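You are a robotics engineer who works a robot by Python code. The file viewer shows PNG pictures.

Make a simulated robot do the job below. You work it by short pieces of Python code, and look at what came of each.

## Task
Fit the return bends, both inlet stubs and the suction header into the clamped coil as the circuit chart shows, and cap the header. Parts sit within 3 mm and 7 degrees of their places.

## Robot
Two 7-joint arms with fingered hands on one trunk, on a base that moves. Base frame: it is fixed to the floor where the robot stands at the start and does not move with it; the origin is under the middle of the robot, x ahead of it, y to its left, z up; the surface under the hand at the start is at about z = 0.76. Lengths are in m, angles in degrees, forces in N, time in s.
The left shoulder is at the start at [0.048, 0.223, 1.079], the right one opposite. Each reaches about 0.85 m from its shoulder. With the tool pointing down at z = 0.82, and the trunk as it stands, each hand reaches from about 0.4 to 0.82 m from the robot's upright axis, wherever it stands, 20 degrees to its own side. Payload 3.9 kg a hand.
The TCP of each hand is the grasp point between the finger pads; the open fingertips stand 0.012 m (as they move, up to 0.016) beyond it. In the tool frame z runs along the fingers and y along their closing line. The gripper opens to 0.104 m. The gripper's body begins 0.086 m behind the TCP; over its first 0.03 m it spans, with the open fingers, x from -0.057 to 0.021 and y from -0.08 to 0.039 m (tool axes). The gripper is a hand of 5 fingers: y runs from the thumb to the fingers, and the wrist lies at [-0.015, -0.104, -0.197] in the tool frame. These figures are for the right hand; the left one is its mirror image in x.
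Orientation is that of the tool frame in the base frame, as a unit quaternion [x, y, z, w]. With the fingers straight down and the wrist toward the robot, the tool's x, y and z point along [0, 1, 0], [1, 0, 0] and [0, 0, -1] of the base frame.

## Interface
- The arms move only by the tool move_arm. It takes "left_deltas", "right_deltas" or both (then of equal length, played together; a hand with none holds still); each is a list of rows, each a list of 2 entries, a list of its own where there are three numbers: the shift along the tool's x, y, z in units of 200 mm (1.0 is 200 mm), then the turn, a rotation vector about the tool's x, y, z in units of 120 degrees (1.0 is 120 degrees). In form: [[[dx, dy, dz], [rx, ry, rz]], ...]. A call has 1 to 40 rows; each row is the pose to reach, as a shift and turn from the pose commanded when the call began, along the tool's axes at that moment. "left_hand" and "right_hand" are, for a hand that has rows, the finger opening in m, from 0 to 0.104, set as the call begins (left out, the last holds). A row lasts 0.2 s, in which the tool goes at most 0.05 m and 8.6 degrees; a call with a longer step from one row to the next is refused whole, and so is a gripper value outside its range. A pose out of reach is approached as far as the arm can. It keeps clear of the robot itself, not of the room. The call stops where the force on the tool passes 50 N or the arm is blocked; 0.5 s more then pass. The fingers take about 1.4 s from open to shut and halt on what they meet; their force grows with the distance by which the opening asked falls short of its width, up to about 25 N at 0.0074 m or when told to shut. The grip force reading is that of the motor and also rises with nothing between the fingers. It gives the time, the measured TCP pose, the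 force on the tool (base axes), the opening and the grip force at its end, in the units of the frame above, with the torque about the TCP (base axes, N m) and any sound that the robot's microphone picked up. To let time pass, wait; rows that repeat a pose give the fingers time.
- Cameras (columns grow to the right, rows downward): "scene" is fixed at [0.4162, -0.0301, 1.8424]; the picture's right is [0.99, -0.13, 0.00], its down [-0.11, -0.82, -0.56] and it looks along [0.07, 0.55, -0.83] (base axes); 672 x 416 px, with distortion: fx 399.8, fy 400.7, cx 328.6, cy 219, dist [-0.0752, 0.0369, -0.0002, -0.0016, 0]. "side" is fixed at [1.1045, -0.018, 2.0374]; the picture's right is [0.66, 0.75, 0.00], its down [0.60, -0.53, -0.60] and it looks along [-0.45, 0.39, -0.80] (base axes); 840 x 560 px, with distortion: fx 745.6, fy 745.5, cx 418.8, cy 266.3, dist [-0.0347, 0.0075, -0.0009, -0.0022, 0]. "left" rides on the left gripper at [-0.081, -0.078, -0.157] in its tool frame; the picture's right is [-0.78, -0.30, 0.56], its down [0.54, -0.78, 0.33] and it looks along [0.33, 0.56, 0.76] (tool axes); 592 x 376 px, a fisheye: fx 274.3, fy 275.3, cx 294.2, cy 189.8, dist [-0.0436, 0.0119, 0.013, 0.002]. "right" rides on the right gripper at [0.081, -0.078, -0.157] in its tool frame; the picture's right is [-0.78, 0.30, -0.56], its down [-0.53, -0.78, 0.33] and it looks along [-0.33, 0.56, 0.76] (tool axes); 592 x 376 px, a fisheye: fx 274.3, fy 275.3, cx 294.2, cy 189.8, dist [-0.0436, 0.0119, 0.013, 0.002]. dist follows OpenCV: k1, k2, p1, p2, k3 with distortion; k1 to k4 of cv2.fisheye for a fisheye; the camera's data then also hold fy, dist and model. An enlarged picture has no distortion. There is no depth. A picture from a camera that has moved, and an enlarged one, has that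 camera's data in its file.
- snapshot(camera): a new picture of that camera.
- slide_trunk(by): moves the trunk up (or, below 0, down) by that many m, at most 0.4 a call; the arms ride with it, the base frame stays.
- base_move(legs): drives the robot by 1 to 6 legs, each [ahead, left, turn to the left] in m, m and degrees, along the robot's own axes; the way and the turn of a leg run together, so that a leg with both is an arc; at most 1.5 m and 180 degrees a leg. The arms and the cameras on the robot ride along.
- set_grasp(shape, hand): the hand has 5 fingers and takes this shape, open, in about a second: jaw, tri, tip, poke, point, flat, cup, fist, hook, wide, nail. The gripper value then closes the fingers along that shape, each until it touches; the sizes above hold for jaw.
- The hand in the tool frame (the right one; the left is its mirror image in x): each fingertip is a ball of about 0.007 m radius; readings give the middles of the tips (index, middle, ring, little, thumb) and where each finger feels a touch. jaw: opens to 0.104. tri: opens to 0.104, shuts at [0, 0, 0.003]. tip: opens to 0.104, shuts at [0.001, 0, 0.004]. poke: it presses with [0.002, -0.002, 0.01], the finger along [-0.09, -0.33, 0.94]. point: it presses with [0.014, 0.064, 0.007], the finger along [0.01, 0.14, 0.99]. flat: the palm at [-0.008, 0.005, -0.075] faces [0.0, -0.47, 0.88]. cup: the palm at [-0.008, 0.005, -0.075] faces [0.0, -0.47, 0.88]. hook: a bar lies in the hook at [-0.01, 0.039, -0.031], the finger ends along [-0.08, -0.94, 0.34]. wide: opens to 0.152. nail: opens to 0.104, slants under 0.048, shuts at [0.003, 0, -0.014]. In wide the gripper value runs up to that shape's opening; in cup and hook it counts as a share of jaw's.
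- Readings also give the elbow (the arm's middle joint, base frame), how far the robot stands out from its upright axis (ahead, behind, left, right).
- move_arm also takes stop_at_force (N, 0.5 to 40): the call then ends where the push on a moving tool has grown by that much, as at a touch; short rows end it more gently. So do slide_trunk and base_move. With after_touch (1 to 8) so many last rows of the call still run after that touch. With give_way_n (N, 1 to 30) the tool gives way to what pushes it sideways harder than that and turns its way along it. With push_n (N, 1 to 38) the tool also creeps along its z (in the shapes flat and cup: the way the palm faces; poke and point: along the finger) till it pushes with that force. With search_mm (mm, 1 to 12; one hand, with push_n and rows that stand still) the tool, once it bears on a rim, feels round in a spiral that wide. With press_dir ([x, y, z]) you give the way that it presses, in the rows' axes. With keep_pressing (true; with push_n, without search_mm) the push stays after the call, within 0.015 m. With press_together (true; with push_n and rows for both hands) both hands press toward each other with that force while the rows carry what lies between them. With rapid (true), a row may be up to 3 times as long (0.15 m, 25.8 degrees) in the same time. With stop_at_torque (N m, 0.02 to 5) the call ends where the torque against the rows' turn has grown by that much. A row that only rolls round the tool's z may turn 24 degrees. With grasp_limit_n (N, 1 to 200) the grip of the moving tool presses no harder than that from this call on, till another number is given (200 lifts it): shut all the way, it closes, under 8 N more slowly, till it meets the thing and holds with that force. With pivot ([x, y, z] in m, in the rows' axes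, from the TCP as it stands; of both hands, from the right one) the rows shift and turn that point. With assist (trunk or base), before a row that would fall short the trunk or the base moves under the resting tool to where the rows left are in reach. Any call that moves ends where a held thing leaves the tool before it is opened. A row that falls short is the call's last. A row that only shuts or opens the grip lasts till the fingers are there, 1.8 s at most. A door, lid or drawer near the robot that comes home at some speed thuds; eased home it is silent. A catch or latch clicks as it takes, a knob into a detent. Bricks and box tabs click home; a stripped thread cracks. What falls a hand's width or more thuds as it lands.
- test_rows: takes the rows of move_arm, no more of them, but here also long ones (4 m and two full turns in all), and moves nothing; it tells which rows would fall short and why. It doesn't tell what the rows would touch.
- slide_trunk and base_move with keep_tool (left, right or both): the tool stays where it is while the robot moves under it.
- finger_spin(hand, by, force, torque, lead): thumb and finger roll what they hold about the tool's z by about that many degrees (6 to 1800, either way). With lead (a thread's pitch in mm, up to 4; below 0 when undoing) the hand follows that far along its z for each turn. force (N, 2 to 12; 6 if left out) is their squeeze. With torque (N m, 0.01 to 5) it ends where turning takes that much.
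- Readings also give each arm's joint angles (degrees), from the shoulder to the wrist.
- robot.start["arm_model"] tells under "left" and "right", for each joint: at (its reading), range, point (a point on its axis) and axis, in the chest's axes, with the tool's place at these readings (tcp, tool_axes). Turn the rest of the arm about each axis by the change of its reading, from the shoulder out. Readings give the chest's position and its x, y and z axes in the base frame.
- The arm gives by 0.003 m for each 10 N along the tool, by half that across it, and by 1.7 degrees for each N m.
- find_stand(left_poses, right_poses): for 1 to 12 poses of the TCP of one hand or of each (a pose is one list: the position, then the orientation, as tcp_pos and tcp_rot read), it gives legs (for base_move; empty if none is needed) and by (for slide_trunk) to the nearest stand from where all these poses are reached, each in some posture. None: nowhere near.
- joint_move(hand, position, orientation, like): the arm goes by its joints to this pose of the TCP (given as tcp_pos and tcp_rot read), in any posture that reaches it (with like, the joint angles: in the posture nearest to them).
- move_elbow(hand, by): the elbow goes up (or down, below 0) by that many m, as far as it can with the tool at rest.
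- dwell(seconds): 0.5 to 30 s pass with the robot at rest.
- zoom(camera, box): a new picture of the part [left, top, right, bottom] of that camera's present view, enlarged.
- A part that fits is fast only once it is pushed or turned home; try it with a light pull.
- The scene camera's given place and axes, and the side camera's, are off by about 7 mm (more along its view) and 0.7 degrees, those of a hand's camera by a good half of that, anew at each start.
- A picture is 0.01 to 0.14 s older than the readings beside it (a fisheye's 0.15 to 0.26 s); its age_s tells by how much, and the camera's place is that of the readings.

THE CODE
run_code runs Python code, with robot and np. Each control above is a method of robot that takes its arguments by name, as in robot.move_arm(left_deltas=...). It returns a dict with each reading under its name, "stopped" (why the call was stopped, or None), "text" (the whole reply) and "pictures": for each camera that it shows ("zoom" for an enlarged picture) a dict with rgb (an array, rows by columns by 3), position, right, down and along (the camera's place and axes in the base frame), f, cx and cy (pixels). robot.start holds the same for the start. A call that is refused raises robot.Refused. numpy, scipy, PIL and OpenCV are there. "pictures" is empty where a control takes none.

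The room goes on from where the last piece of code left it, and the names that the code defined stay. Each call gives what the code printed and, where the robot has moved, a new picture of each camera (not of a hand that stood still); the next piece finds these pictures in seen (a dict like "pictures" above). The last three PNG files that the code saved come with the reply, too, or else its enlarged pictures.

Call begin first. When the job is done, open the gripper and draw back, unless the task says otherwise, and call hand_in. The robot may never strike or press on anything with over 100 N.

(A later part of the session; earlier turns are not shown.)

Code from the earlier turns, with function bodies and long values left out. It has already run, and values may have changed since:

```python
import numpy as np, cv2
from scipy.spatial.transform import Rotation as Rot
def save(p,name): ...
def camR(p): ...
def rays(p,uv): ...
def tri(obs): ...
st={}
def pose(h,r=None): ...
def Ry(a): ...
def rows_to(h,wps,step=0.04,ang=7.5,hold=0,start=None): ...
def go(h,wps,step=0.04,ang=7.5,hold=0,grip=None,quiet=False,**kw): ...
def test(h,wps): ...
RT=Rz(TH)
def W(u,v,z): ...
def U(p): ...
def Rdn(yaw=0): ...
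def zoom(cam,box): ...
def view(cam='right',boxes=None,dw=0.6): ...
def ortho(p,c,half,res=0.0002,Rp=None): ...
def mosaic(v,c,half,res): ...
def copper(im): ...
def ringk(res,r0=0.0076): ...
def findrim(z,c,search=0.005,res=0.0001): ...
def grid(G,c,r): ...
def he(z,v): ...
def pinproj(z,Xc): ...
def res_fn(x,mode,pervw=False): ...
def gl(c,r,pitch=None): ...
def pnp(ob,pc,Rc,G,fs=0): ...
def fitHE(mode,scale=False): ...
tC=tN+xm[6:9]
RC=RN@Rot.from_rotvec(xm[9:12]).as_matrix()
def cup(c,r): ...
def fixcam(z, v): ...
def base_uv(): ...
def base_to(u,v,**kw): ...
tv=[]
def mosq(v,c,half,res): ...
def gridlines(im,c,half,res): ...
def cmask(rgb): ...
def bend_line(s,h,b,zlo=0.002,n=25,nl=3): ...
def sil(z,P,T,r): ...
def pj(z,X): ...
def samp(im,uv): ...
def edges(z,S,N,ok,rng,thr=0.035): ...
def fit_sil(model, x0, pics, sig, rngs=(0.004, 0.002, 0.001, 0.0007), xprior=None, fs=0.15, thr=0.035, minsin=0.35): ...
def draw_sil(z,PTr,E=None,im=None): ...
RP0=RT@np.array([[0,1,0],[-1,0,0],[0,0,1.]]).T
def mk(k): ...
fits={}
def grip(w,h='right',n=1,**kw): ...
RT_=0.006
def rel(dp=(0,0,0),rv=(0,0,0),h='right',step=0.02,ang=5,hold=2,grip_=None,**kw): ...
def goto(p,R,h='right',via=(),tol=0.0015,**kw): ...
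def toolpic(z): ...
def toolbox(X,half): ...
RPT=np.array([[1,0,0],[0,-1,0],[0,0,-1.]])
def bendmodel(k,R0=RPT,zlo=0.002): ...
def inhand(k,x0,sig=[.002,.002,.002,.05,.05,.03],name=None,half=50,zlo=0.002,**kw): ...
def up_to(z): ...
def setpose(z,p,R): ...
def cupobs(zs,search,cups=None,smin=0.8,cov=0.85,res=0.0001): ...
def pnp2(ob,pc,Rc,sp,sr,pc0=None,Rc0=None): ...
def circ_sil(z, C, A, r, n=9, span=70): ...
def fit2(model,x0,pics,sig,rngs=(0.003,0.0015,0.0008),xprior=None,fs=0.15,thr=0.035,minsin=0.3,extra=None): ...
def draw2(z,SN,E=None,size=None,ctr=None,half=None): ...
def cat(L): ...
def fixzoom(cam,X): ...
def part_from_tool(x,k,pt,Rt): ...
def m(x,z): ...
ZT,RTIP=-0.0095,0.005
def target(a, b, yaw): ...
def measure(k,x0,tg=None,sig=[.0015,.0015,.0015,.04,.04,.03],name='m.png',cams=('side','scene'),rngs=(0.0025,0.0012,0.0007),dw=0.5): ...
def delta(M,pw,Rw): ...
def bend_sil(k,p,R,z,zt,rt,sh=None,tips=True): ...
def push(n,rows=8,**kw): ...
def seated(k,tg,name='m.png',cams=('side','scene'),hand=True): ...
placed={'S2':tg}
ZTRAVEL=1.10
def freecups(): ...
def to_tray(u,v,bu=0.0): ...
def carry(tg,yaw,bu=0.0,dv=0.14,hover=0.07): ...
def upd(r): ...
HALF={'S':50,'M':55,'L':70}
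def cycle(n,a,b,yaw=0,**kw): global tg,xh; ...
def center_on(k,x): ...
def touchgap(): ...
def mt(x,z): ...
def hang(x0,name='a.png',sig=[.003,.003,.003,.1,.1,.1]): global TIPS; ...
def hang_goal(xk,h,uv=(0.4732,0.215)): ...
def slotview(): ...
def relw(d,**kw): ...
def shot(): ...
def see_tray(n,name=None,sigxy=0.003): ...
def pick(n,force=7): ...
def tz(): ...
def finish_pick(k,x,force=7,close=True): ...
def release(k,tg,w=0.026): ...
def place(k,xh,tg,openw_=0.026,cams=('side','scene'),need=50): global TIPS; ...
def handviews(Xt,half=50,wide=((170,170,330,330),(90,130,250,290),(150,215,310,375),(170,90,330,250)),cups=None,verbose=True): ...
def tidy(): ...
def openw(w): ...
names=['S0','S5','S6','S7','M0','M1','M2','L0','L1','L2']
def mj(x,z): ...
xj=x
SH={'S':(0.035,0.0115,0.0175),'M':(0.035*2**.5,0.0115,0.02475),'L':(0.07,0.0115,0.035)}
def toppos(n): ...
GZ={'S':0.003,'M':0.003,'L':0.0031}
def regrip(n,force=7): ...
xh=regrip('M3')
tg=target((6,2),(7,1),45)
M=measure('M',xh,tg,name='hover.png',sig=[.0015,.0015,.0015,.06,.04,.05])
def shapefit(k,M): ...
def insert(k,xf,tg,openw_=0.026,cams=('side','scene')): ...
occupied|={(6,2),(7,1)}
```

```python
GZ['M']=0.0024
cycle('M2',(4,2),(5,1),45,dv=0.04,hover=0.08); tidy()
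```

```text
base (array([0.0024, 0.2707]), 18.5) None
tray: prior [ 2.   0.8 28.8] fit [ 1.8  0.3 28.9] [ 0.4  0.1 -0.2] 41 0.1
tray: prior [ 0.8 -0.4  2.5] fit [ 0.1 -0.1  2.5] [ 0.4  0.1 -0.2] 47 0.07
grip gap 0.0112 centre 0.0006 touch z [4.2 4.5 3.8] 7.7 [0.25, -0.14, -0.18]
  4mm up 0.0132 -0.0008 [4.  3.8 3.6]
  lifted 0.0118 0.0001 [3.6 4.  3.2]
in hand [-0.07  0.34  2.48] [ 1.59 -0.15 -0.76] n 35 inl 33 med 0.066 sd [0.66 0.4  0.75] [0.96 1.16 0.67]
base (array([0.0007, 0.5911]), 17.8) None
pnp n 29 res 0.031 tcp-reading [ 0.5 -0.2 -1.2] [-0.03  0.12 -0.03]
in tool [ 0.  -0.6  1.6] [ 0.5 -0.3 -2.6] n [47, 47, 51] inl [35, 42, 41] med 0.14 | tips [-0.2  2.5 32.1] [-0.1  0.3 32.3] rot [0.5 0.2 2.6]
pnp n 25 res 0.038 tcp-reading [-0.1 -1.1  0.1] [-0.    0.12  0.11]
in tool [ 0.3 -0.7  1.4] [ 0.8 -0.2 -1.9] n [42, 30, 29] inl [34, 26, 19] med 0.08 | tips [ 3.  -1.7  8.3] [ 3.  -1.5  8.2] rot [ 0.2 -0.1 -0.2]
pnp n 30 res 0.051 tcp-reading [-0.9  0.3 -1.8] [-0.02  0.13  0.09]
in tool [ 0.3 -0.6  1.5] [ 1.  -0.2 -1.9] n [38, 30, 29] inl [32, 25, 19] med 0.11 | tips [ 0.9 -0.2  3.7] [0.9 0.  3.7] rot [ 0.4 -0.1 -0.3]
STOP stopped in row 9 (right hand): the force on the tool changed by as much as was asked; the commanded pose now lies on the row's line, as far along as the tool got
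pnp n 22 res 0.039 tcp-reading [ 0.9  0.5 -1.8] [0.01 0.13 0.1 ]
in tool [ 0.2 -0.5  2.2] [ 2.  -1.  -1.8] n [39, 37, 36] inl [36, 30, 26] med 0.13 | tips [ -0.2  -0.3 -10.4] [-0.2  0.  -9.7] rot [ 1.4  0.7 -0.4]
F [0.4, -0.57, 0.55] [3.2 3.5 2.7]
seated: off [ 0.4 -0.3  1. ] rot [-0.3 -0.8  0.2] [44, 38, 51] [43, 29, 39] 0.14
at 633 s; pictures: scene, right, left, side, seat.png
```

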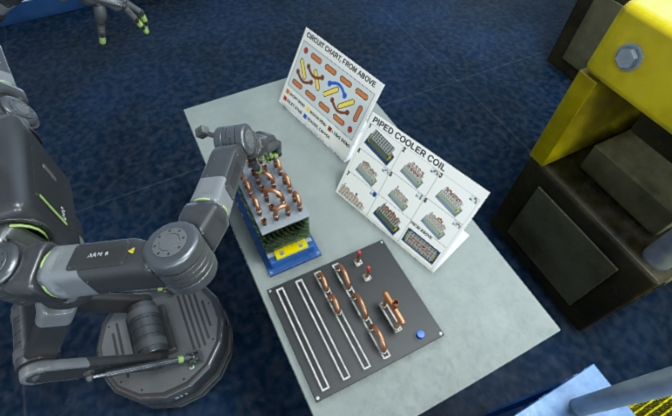

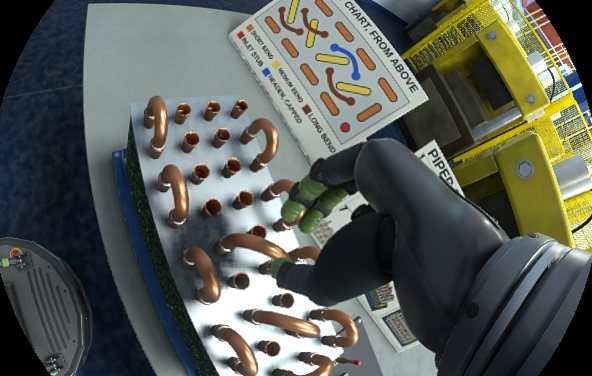

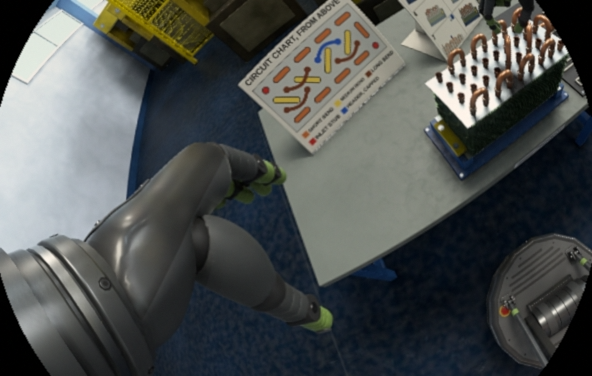

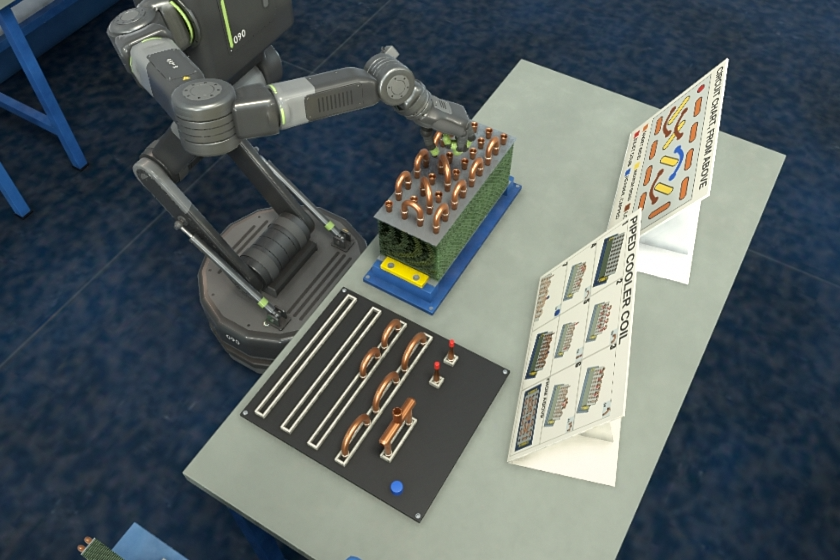

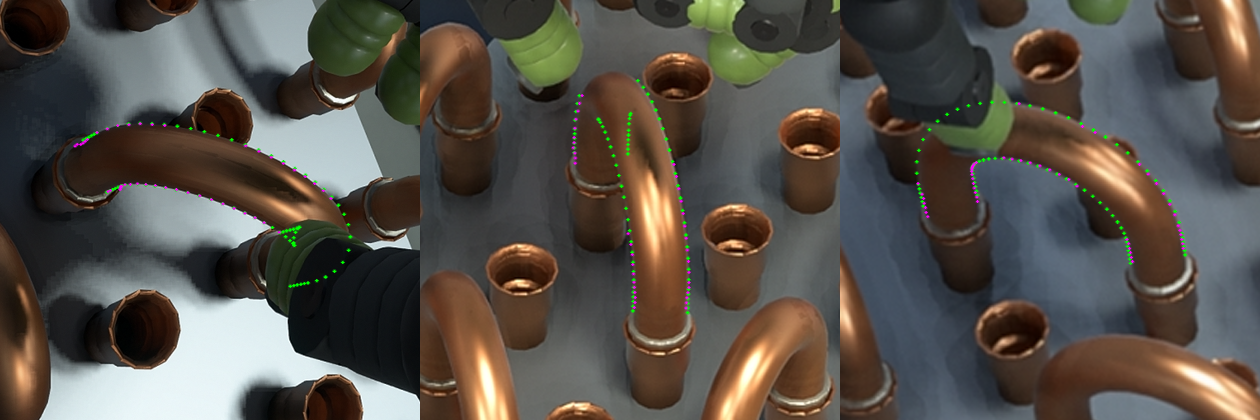

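```python
cycle('M1',(2,1),(3,2),-45,dv=0.18,hover=0.08); tidy()
```

```text
base (array([0.001 , 0.3493]), 18.5) None
tray: prior [ 0.   0.3 28.8] fit [-0.5  1.4 28.8] [ 0.3 -0.1  0.1] 44 0.06
tray: prior [-1.  -1.1  3.5] fit [-1.2 -0.   3.5] [ 0.4 -0.1  0.1] 47 0.07
tray: prior [ 1.8 -1.6  1.6] fit [ 0.2 -0.6  1.6] [ 0.4 -0.1  0.1] 47 0.07
tray: prior [ 1.8 -1.6  1.7] fit [ 0.2 -0.6  1.7] [ 0.4 -0.1  0.1] 47 0.07
tray: prior [ 0.7 -1.2  2.4] fit [ 0.6 -0.9  2.5] [ 0.6 -0.1 -0. ] 47 0.07
grip gap 0.0123 centre -0.0000 touch z [3.2 3.9 2.9] 7.2 [-0.13, -0.12, 0.41]
  4mm up 0.0123 0.0001 [4.6 4.3 2.6]
  lifted 0.0119 -0.0005 [4.  3.8 2.6]
in hand [ 0.36 -0.21  2.69] [ 1.1  -1.19  0.88] n 34 inl 33 med 0.053 sd [0.65 0.4  0.74] [1.01 1.14 0.62]
base (array([0.0031, 0.8044]), 18.1) None
pnp n 24 res 0.042 tcp-reading [ 0.7  0.5 -0.6] [-0.06  0.02 -0.03]
in tool [ 1.  -0.8  1.5] [ 1.4 -0.2  0.9] n [33, 59, 29] inl [30, 48, 25] med 0.11 | tips [ 1.5  1.5 31.6] [ 1.5  2.2 31.6] rot [ 1.3  0.1 -0.7]
pnp n 19 res 0.049 tcp-reading [-0.2  0.2 -0.7] [ 0.05  0.12 -0.08]
in tool [ 1.6 -0.9  1.6] [ 1.   0.3 -0.4] n [41, 42, 26] inl [36, 38, 19] med 0.16 | tips [1.5 1.6 7.3] [1.5 0.6 7.1] rot [-0.1 -0.2  1.1]
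pnp n 20 res 0.041 tcp-reading [ 0.  -0.8  0.1] [ 0.02 -0.05 -0.02]
in tool [ 1.7 -0.9  1.7] [ 1.1  0.4 -0.3] n [39, 42, 25] inl [36, 38, 21] med 0.14 | tips [0.8 0.1 3.5] [ 0.8 -0.2  3.3] rot [-0.1 -0.2  0.4]
STOP stopped in row 9 (right hand): the force on the tool changed by as much as was asked; the commanded pose now lies on the row's line, as far along as the tool got
pnp n 17 res 0.058 tcp-reading [ 0.8 -1.4 -0.4] [0.11 0.18 0.05]
in tool [ 1.2 -1.1  1.1] [1.6 0.  0.6] n [36, 45, 26] inl [29, 39, 19] med 0.14 | tips [ 0.2  0.1 -9.6] [ 0.2  0.7 -9.5] rot [ 0.5  0.1 -0.6]
F [-0.01, -0.03, 0.42] [3.9 4.  2.9]
seated: off [0.1 0.3 0.1] rot [ 0.6  0.7 -0.4] [42, 59, 51] [40, 52, 32] 0.13
at 674 s; pictures: scene, right, left, side, seat.png
```

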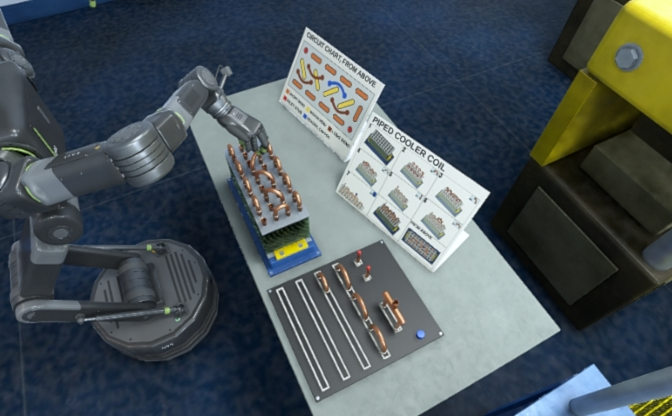

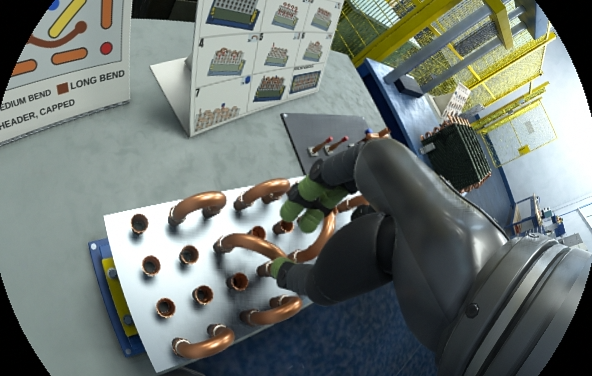

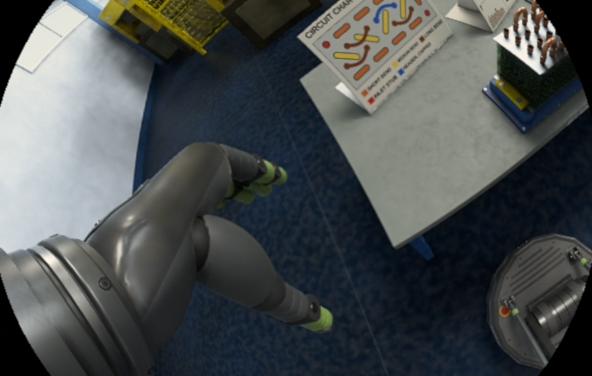

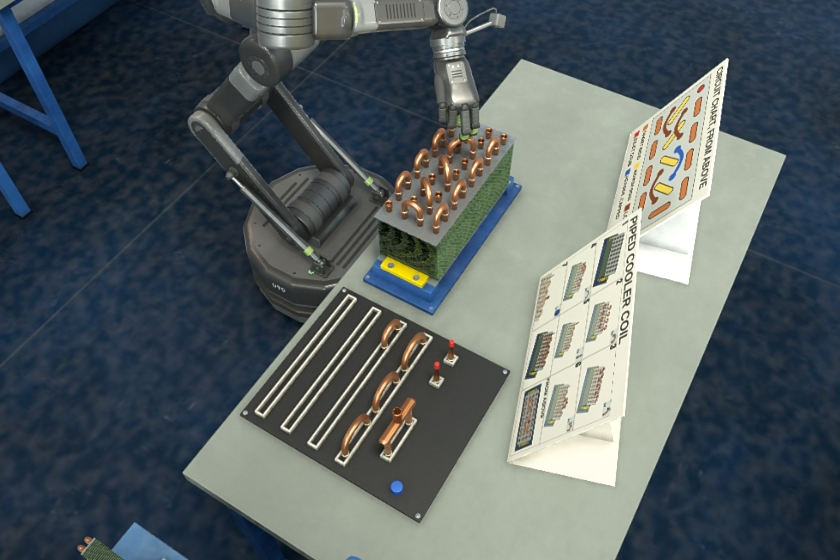

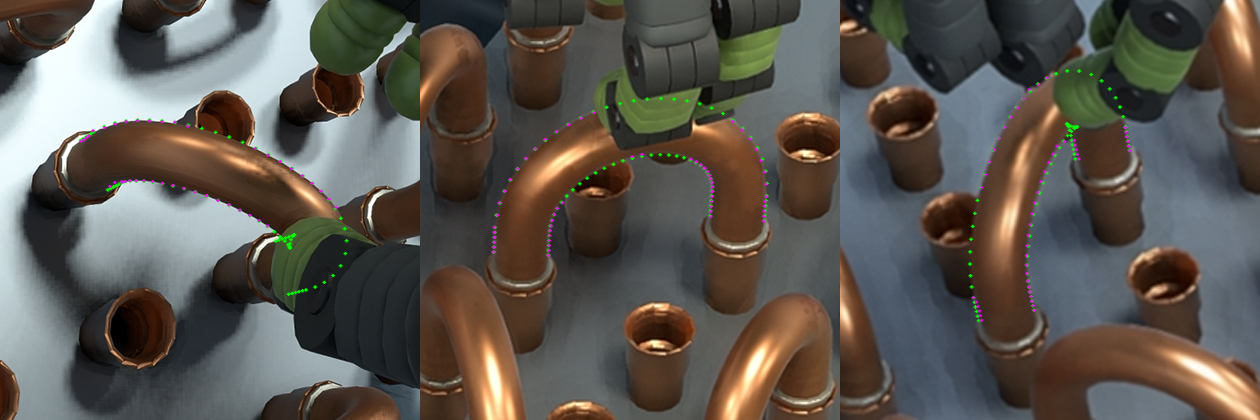

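```python
cycle('M0',(0,1),(1,2),-45,dv=0.18,hover=0.08); tidy()
```

```text
base (array([-0.0093,  0.418 ]), 18.0) None
tray: prior [ 0.3  1.1 29.5] fit [-0.7  1.3 29.5] [ 0.2 -0.2  0.3] 44 0.07
tray: prior [ 2.6 -2.5  3.9] fit [ 1.2 -1.7  3.9] [ 0.2 -0.1  0.4] 45 0.07
tray: prior [ 0.5 -1.8  1.8] fit [ 0.2 -0.9  1.9] [ 0.6 -0.3  0.1] 44 0.05
grip gap 0.0114 centre 0.0006 touch z [3.2 2.8 3.8] 6.7 [-0.09, 0.34, 0.0]
  4mm up 0.0133 0.0009 [3.7 2.8 2.3]
  lifted 0.0116 0.0008 [3.9 3.2 3.2]
in hand [-0.03  0.78  2.17] [ 4.36 -1.38 -0.56] n 32 inl 29 med 0.078 sd [0.66 0.4  0.73] [1.01 1.17 0.78]
base (array([0.0019, 0.8684]), 18.4) None
pnp n 16 res 0.048 tcp-reading [-0.2 -1.  -0.6] [-0.1   0.05  0.02]
in tool [-0.  -0.2  1.3] [ 2.4 -0.2 -2.3] n [44, 67, 50] inl [40, 65, 28] med 0.11 | tips [-0.9  1.6 33.3] [-0.8 -0.3 33.5] rot [2.5 0.3 2.2]
pnp n 12 res 0.069 tcp-reading [-0.7 -0.9 -0.1] [-0.05 -0.05  0.03]
in tool [ 0.4 -0.3  1.1] [ 2.7 -0.  -1.2] n [36, 50, 29] inl [30, 42, 16] med 0.16 | tips [0.3 0.9 6.8] [0.3 1.8 6.3] rot [ 0.6 -0.5 -1.1]
pnp n 11 res 0.06 tcp-reading [-1.4 -1.  -0.1] [ 0.01 -0.03  0.06]
in tool [ 0.2 -0.2  1.3] [ 2.6 -0.1 -1.1] n [39, 47, 27] inl [33, 39, 17] med 0.16 | tips [ 0.5 -0.2  3.6] [0.5 0.4 3.6] rot [-0.2 -0.  -0.7]
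STOP stopped in row 9 (right hand): the force on the tool changed by as much as was asked; the commanded pose now lies on the row's line, as far along as the tool got
pnp n 13 res 0.102 tcp-reading [ 0.1 -0.4 -0.6] [-0.05 -0.1   0.12]
in tool [-0.1 -0.   1.7] [ 3.8 -0.2 -1.8] n [38, 43, 28] inl [35, 36, 17] med 0.13 | tips [ 0.3  0.  -9.5] [ 0.3 -0.  -9.4] rot [1.  0.1 0. ]
F [-0.18, 0.02, 0.43] [3.3 2.8 3.4]
seated: off [0.3 0.  0.3] rot [ 0.4  0.7 -0. ] [43, 68, 54] [43, 50, 34] 0.1
at 713 s; pictures: scene, right, left, side, seat.png
```

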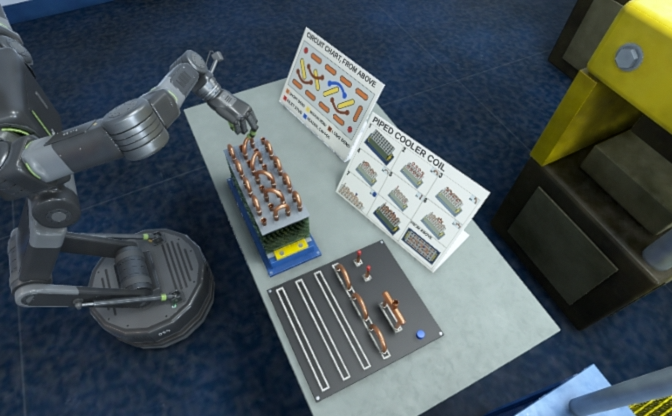

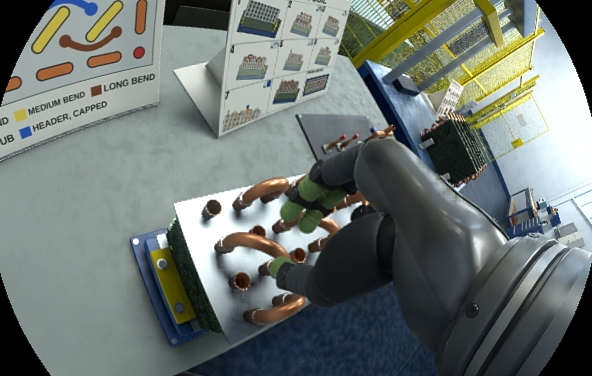

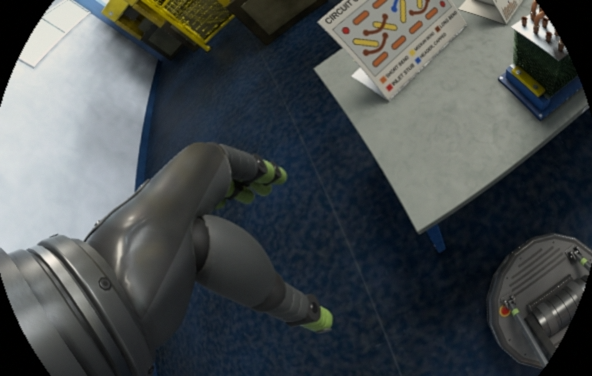

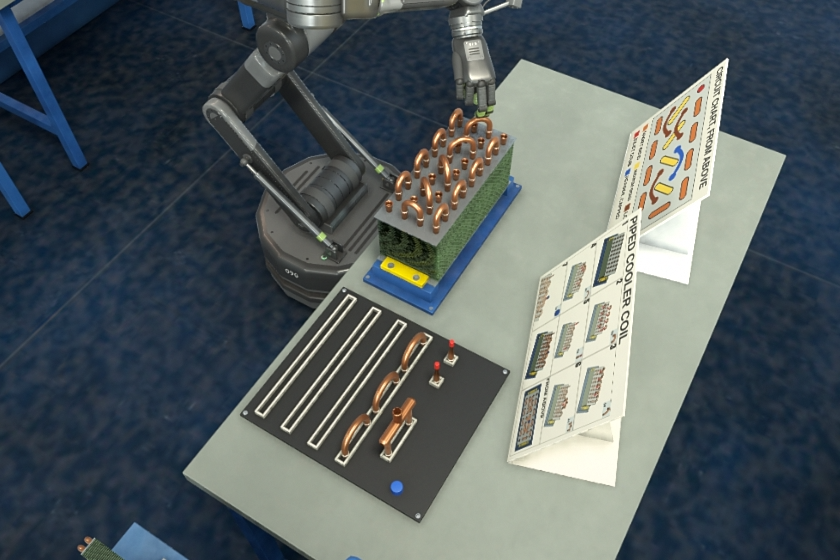

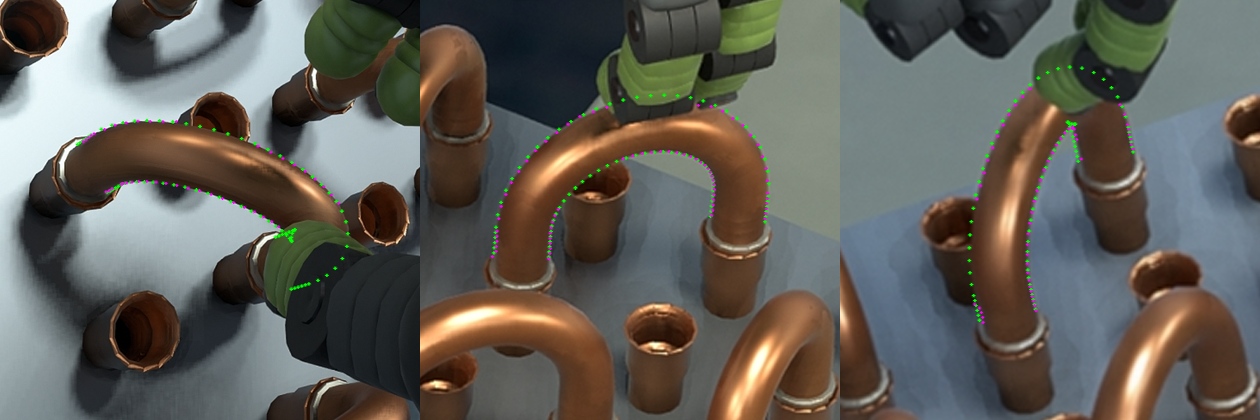

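```python
to_tray(0.65,0.16)
openw(0.028)
goto(W(0.63,0.15,0.96),Rdn(0),tol=0.005)
v=view(boxes=[[150,60,310,220],[90,40,230,180],[265,125,385,245]]); v['q']=[fixcam(z,v) for z in v['z']]; tv.append(v)
for z in v['q']: z['vi']=4
save(v['z'][0],'a.png'); save(v['z'][1],'b.png'); save(v['z'][2],'c.png'); print(st['right_fingertips'])
```

```text
base (array([-0.0016,  0.3124]), 18.6) None
[[0.0086, 0.0204, 0.0035], [-0.0087, 0.0211, 0.004], [-0.0245, -0.0066, -0.0549], [-0.0358, -0.0074, -0.0622], [0.0001, -0.0224, 0.0025]]
at 723 s; pictures: scene, right, left, side, a.png, b.png, c.png
```

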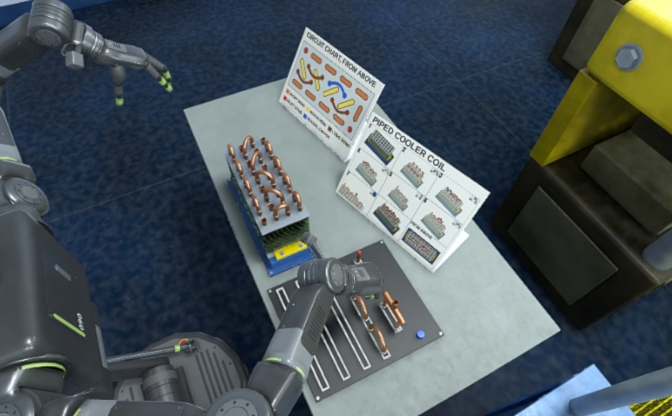

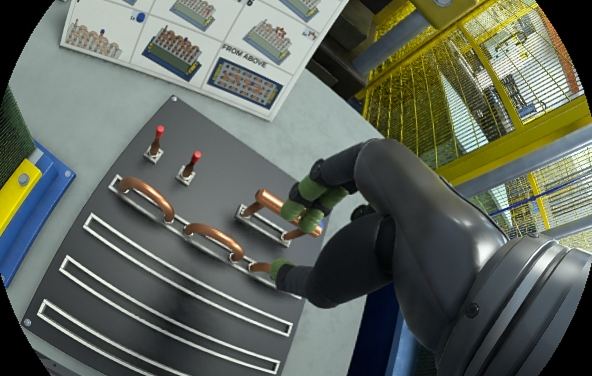

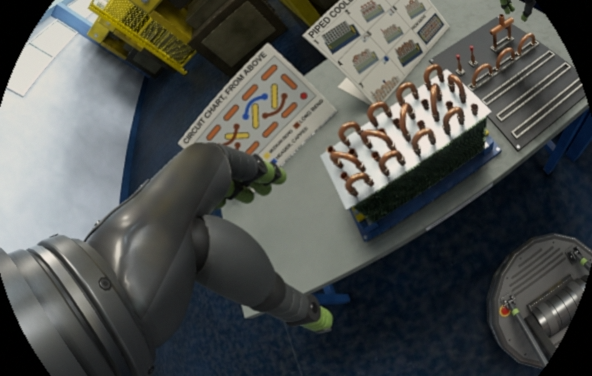

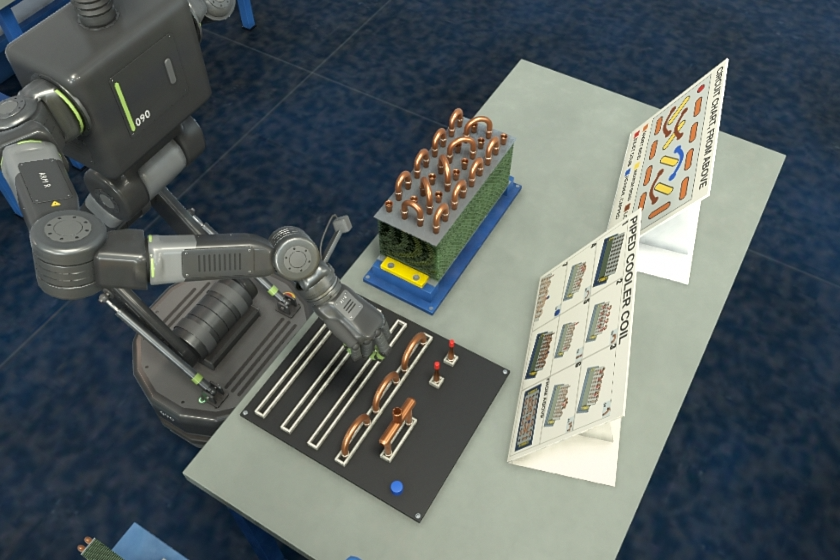

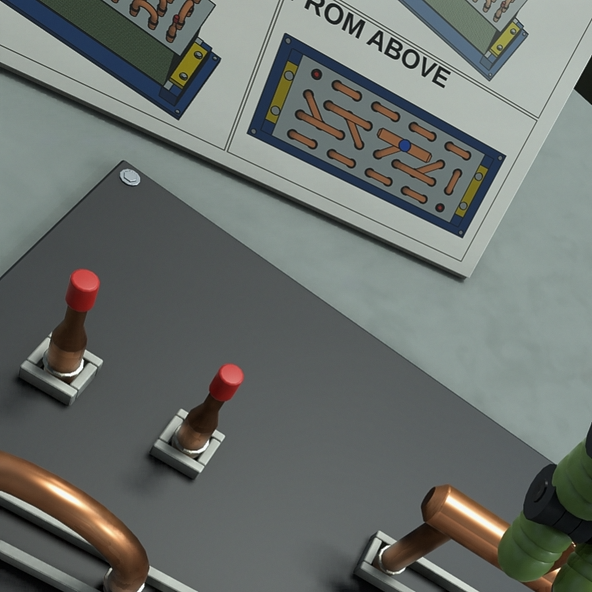

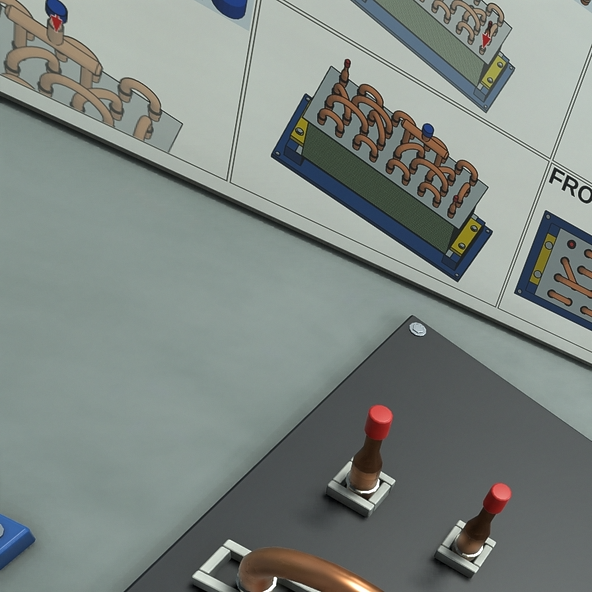

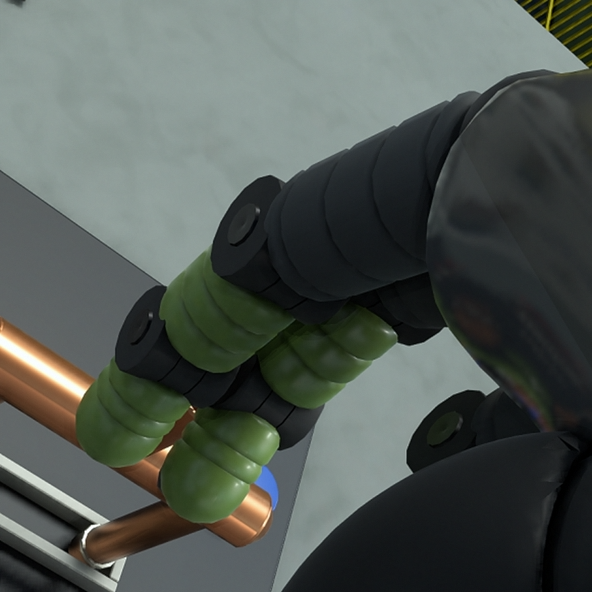

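```python
zt=toolpic(v['z'][2])
def onx(z,uv,x):
    d=rays(z,uv); o=z['position']; return o+d*((x-o[0])/d[:,0])[:,None]
print('DIP,PIP',onx(zt,[(143,326),(243,223)],0.0175)*1000,'outer',onx(zt,[(160,286),(270,176)],0.0165)*1000)
def seg(a,b,n):
    a,b=np.array(a,float),np.array(b,float); t=np.linspace(0,1,n)[:,None]; return a+(b-a)*t,np.tile((b-a)/np.linalg.norm(b-a),(n,1))
def hdr_sil(p,R,z,sh,tips=False,top=True):
    zm,rm,rl,rn,zn,hl=sh; L=[]
    def add(a,b,n,r):
        P,T=seg(a,b,n); L.append(sil(z,p+P@R.T,T@R.T,r))
    for sg in(1,-1): add([sg*0.035,0,0.003],[sg*0.035,0,zm-rm-0.002],12,rl)
    add([-hl,0,zm],[hl,0,zm],24,rm)
    add([0,0,zm+rm+0.002],[0,0,zn-0.003],8,rn)
    # far half of the nozzle's top rim
    a=circ_sil(z,p+R@[0,0,zn],R[:,2],-rn+0.0007); L.append((a[0],-a[1],a[2]*top))
    for sg in(1,-1):
        a=circ_sil(z,p+R@np.array([sg*0.035,0,ZT]),R[:,2],RTIP); L.append((a[0],a[1],a[2]*tips))
    return cat(L)
zs_h=fixzoom('side',W(0.718,0.107,0.82)); zc_h=fixzoom('scene',W(0.718,0.107,0.82))
print(U(tri([(tv[1]['q'][0],(415,144)),(tv[3]['q'][3],(450,142))])[0]))
hp=[tv[1]['q'][0],tv[3]['q'][3],tv[0]['q'][0],tv[4]['q'][0]]
for i,z in enumerate(hp): z['hi']=i
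def mh(x,z): return hdr_sil(W(x[0],x[1],0.7783)+x[8+3*z['hi']:][:3],RP0,z,np.r_[x[2:7],0.044])
x,info=fit2(mh,np.r_[0.7185,0.107,0.055,0.0105,0.006,0.008,0.095,0,np.zeros(12)],hp,np.r_[.003,.003,.01,.002,.001,.002,.01,.001,[.0006]*12],rngs=(0.008,0.005,0.003,0.0015,0.0008))
print(np.round(x*1000,1),info['n'],info['inl'],info['med']); xH=x
save(np.hstack([draw2(z,mh(x,z),E) for z,E in list(zip(hp,info['E']))[:2]]),'a.png')
for a,b in[((84,279),(345,44))]: pass
zs_s=fixzoom('side',W(0.718,0.27,0.80)); save(zs_s,'b.png')
```

```text
DIP,PIP [[ 17.5     27.5168 -11.826 ]
 [ 17.5     37.7309 -31.6825]] outer [[ 16.5     36.7305 -10.3255]
 [ 16.5     47.0133 -33.0738]]
[0.7179 0.1088 0.8804]
[717.5 108.8  60.2   5.8   5.8   7.9 102.6   0.   -0.3   0.2  -1.   -0.2  -0.3   0.5   0.3   0.6   0.3   0.1  -0.5   0.1] [91, 87, 89, 26] [80, 87, 76, 17] 0.06318446695187983
at 723 s; pictures: a.png, b.png
```

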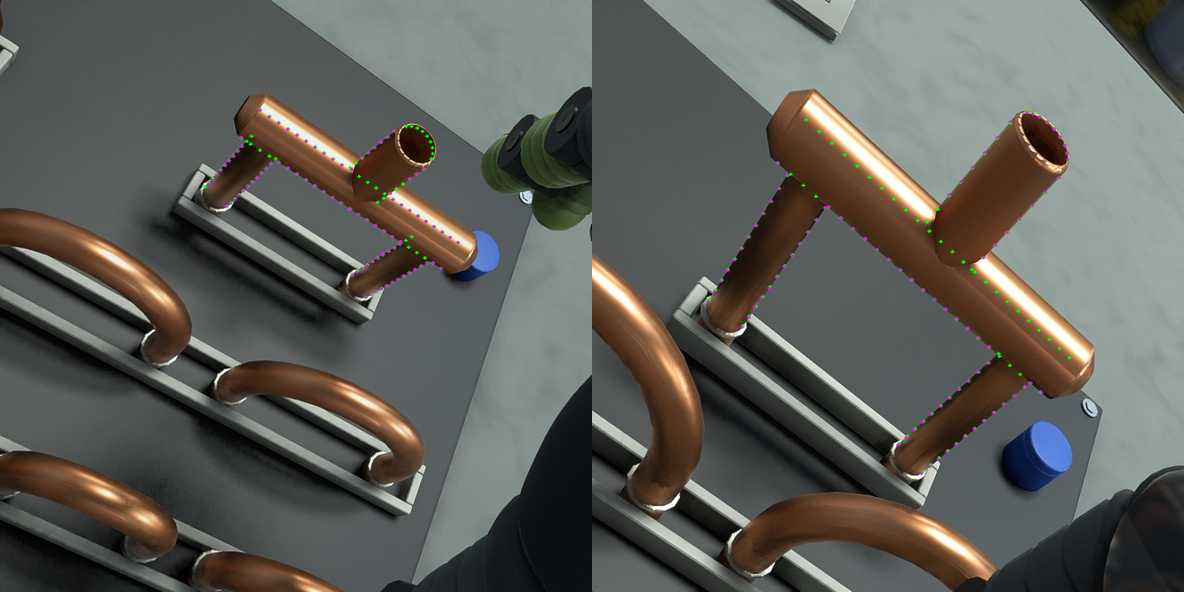

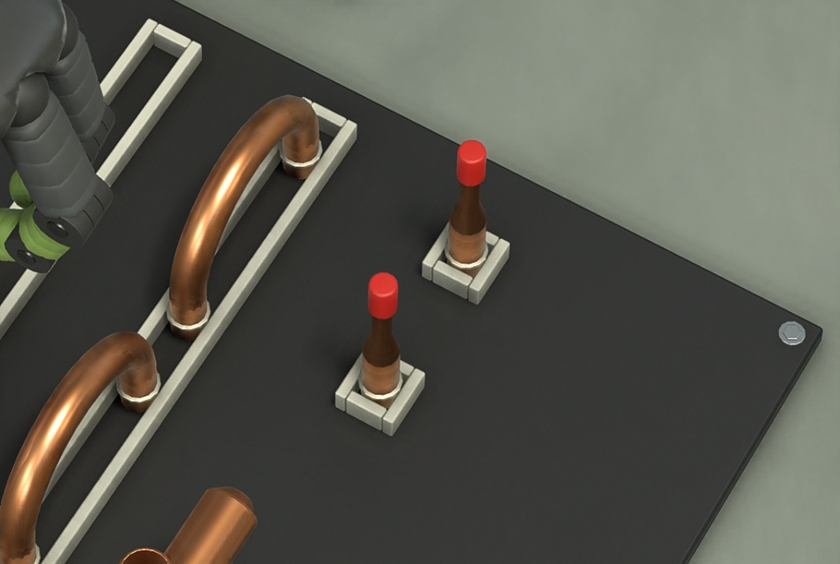

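```python
x,info=fit2(mh,np.r_[xH[:2],0.066,0.0105,xH[4:]],hp,np.r_[.003,.003,.01,.002,.001,.002,.01,.001,[.0006]*12],rngs=(0.003,0.0015,0.0008))
print(np.round(x*1000,1),info['n'],info['inl'],info['med']); xH=x
# partial rims of occupied cups
def findrim_part(z,c,search=0.003,res=0.0001):
    uv=pj(z,c)[0]; H,Wd=z['rgb'].shape[:2]
    m=0.0095*z['f']/np.linalg.norm(c-z['position'])*1.1
    if not(m<uv[0]<Wd-m and m<uv[1]<H-m): return None
    im,X=ortho(z,c,0.0096+search,res)
    f=im.astype(np.float32); g=np.sqrt(np.clip(f[...,0]-f[...,2],0,None)+4)
    n=int(0.0095/res); gg=np.arange(-n,n+1)*res; A,B=np.meshgrid(gg,gg); rr=np.hypot(A,B)
    d=U(z['position']-c); d=np.array([-d[1],-d[0]])/np.hypot(d[0],d[1])
    sec=((A*d[0]+B*d[1])/np.maximum(rr,1e-9)>-0.1)
    G=lambda r: np.exp(-0.5*((rr-r)/0.0003)**2)*sec
    a,b,c_=G(0.0076),G(0.0066),G(0.0087); k=(a/a.sum()-0.5*b/b.sum()-0.5*c_/c_.sum()).astype(np.float32)
    resp=cv2.matchTemplate(g,k,cv2.TM_CCORR); i,j=np.unravel_index(resp.argmax(),resp.shape)
    if i in(0,resp.shape[0]-1) or j in(0,resp.shape[1]-1): return None
    an=np.arctan2(d[1],d[0])+np.radians(np.linspace(-90,90,31))
    sm=lambda r:g[(i+n+r/res*np.sin(an)).round().astype(int),(j+n+r/res*np.cos(an)).round().astype(int)]
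    cov=((sm(0.0076)-0.5*sm(0.0066)-0.5*sm(0.0087))>0.6).mean()
    P=X[i+n,j+n]; return pj(z,P)[0],resp[i,j],cov,P
def handviews(Xt,half=50,wide=((170,170,330,330),(90,130,250,290),(150,215,310,375),(170,90,330,250)),cups=None,verbose=True):
    p,R=pose('right'); v=dict(p=p,R=R)
    zn=zoom('right',toolbox(Xt,half)); zs_=[fixcam(z,v) for z in [zn]+[zoom('right',b) for b in wide]]
    pc,Rc=zs_[0]['position'],camR(zs_[0])
    ob=cupobs(zs_,0.003,freecups()); nf=len(ob)
    for z in zs_:
        for c,r_ in occupied:
            o=findrim_part(z,cup(c,r_))
            if o is not None and o[1]>1.3 and o[2]>0.85: ob.append((z,c,r_,o[0],o[1],o[3]))
    if len(ob)>=2: p1,R1,e=pnp2(ob,pc,Rc,0.0007,0.12)
    else: p1,R1,e=pc,Rc,np.zeros((1,2))
    Rt=R1@RC.T; pt=p1-Rt@tC
    if verbose: print('pnp n',nf,len(ob)-nf,'res',np.round(np.median(np.abs(e)),3),np.round(np.abs(e).max(),2),'tcp-reading',np.round(RT.T@(pt-p)*1000,1),np.round(np.degrees(Rot.from_matrix(Rt@R.T).as_rotvec()),2))
    return setpose(zn,p1,R1),pt,Rt
def goalx(k,al):
    Rg=Ry(al)@RPT; b=SH[k][2]
    return np.r_[np.array([0,-0.0003,GZ[k]+b])+Rg[:,2]*b,0,np.radians(al),0],Rg
def see_tray(n,name=None,sigxy=0.003):
    k=n[0]; P=toppos(n); upd(robot.dwell(seconds=0.5))
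    p,R=pose('right'); z0=zoom('right',toolbox(R.T@(P-p-[0,0,0.02]),HALF[k])); zq=fixcam(z0,dict(p=p,R=R)); p,R=zq['tp'],zq['tR']
    z=toolpic(z0); Pl,T=bend_line(*SH[k],zlo=0.003); Pl=Pl-[0,0,SH[k][1]+SH[k][2]]
    def m(y,z=None):
        Rw=R.T@RP0@Rot.from_rotvec(y[3:6]).as_matrix()
        return R.T@(P+RP0@y[:3]-p)+Pl@Rw.T,T@Rw.T,RT_
    y,info=fit_sil(m,np.zeros(6),[z],[sigxy,sigxy,.0003,.03,.004,.015])
    x=np.r_[R.T@(P+RP0@y[:3]-p),Rot.from_matrix(R.T@RP0@Rot.from_rotvec(y[3:6]).as_matrix()@RPT.T).as_rotvec()]
    print('tray: shift',np.round(y[:3]*1000,1),'fit',np.round(x[:3]*1000,1),np.round(np.degrees(x[3:]),1),info['inl'],round(info['med'],2))
    if name: save(draw_sil(z,m(y),info['E'][0]),name)
    assert info['inl']>20 and np.linalg.norm(y[:3])<0.005
    return x
def pick(n,force=7,al=0,bu=0.0,dv=0.14):
    k=n[0]; P=toppos(n); pu=U(P); xg,Rg=goalx(k,al); Rt=RP0@Rg.T; G=P-Rt@xg[:3]
    to_tray(pu[0],pu[1]+dv-0.14,bu)
    openw(0.028)
    s=test('right',[(G+[0,0,0.13],Rt),(G,Rt)]); assert s.startswith('every'),s
    goto(G+[0,0,0.10],Rt,via=[(G+[0,0,0.14],Rt)],tol=0.002)
    r=relw([0,0,-0.07],stop_at_force=3); assert not r['stopped']
    assert st['right_gripper_width']>0.024
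    x=see_tray(n)
    r=rel(x[:3]-xg[:3],stop_at_force=3); assert not r['stopped']
    return regrip(n,force,al)
def regrip(n,force=7,al=0):
    k=n[0]; xg,Rg=goalx(k,al)
    for i in range(6):
        x=see_tray(n); d=x[:3]-xg[:3]
        if abs(d[0])<0.0012 and abs(d[1])<0.0009 and abs(d[2])<0.0007: break
        rel(d*0.9)
    else: raise RuntimeError('not centred')
    return finish_pick(k,x,force)
def finish_pick(k,x,force=7,close=True):
    if close:
        grip(0.016,grasp_limit_n=force); upd(robot.dwell(seconds=0.5)); grip(0.0,grasp_limit_n=force); upd(robot.dwell(seconds=0.8))
    gap,yc=touchgap(); print('grip gap %.4f centre %.4f'%(gap,yc),'touch z',tz(),st['right_grip_force'],st['right_mean force'])
    assert 0.009<gap<0.0145 and 0.0015<st['right_touch'][4][2]<0.0052
    relw([0,0,0.004],step=0.002); upd(robot.dwell(seconds=1.0)); gap,yc=touchgap(); print('  4mm up',round(gap,4),round(yc,4),tz())
    assert 0.009<gap<0.0145 and 0.001<st['right_touch'][4][2]<0.0058
    relw([0,0,0.012],step=0.004); relw([0,0,0.06],step=0.01); upd(robot.dwell(seconds=0.5))
    gap,yc=touchgap(); print('  lifted',round(gap,4),round(yc,4),tz()); x=np.array(x); x[3]+=(yc-x[1])/0.04; x[1]=yc
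    x,info,z,im=inhand(k,x,sig=[.001,.001,.001,.06,.04,.03],half=HALF[k],name='pick.png')
    assert info['inl']>15
    return x
def carry(tg,yaw,bu=0.0,dv=0.14,hover=0.07,al=0,ztr=None):
    ztr=ztr or ZTRAVEL
    p,R=pose('right'); pu=U(p); Rl=Ry(al).T
    (b0,b1),h=base_uv()
    goto(W(0.55+b0,b1-0.14,ztr),Rdn(0)@Rl,via=[(W(pu[0],pu[1],max(pu[2],0.97)),R)],tol=0.01)
    base_to(bu,U(tg[0])[1]+dv)
    o=Rdn(yaw)[:,0]*0.035*np.sin(np.radians(al)); Rr=Rdn(yaw)@Rl
    wps=[(np.r_[(tg[0]+o)[:2],ztr],Rr),(tg[0]+o+[0,0,hover],Rr)]
    s=test('right',wps+[(tg[0]+o+[0,0,hover-0.05],Rr)]); assert s.startswith('every'),s
    goto(*wps[1],via=wps[:1],tol=0.003)
GZ['L']=0.0026; ZTRAVEL=1.13
xh=pick('L1',al=15)
```

```text
[717.6 108.8  64.7   8.9   5.8   7.9 103.2   0.    0.1   0.2  -0.5  -0.6  -0.3  -0.    0.4   0.6   0.4   0.1  -0.4  -0.2] [101, 108, 86, 38] [95, 108, 85, 33] 0.060973975946660076
tray: shift [-1.   0.2 -0.1] fit [-3.4 -1.  32.3] [ 0.  15.3  0.3] 42 0.08
tray: shift [-0.5  0.4 -0.1] fit [-7.5 -0.2  3. ] [ 0.3 15.2  0.2] 44 0.07
tray: shift [-0.6 -0.1 -0. ] fit [-9.3  0.2  4.2] [ 0.3 15.3  0.2] 41 0.07
grip gap 0.0120 centre 0.0005 touch z [3.7 4.4 2.5] 7.1 [0.21, 0.22, 0.15]
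  4mm up 0.0119 0.0001 [3.4 3.8 3. ]
  lifted 0.0123 -0.0004 [3.4 3.3 2.5]
in hand [-9.43  0.44  3.95] [ 1.49 15.02 -0.27] n 27 inl 25 med 0.119 sd [0.81 0.5  0.79] [0.91 1.36 0.8 ]
at 742 s; pictures: scene, right, side, pick.png
```

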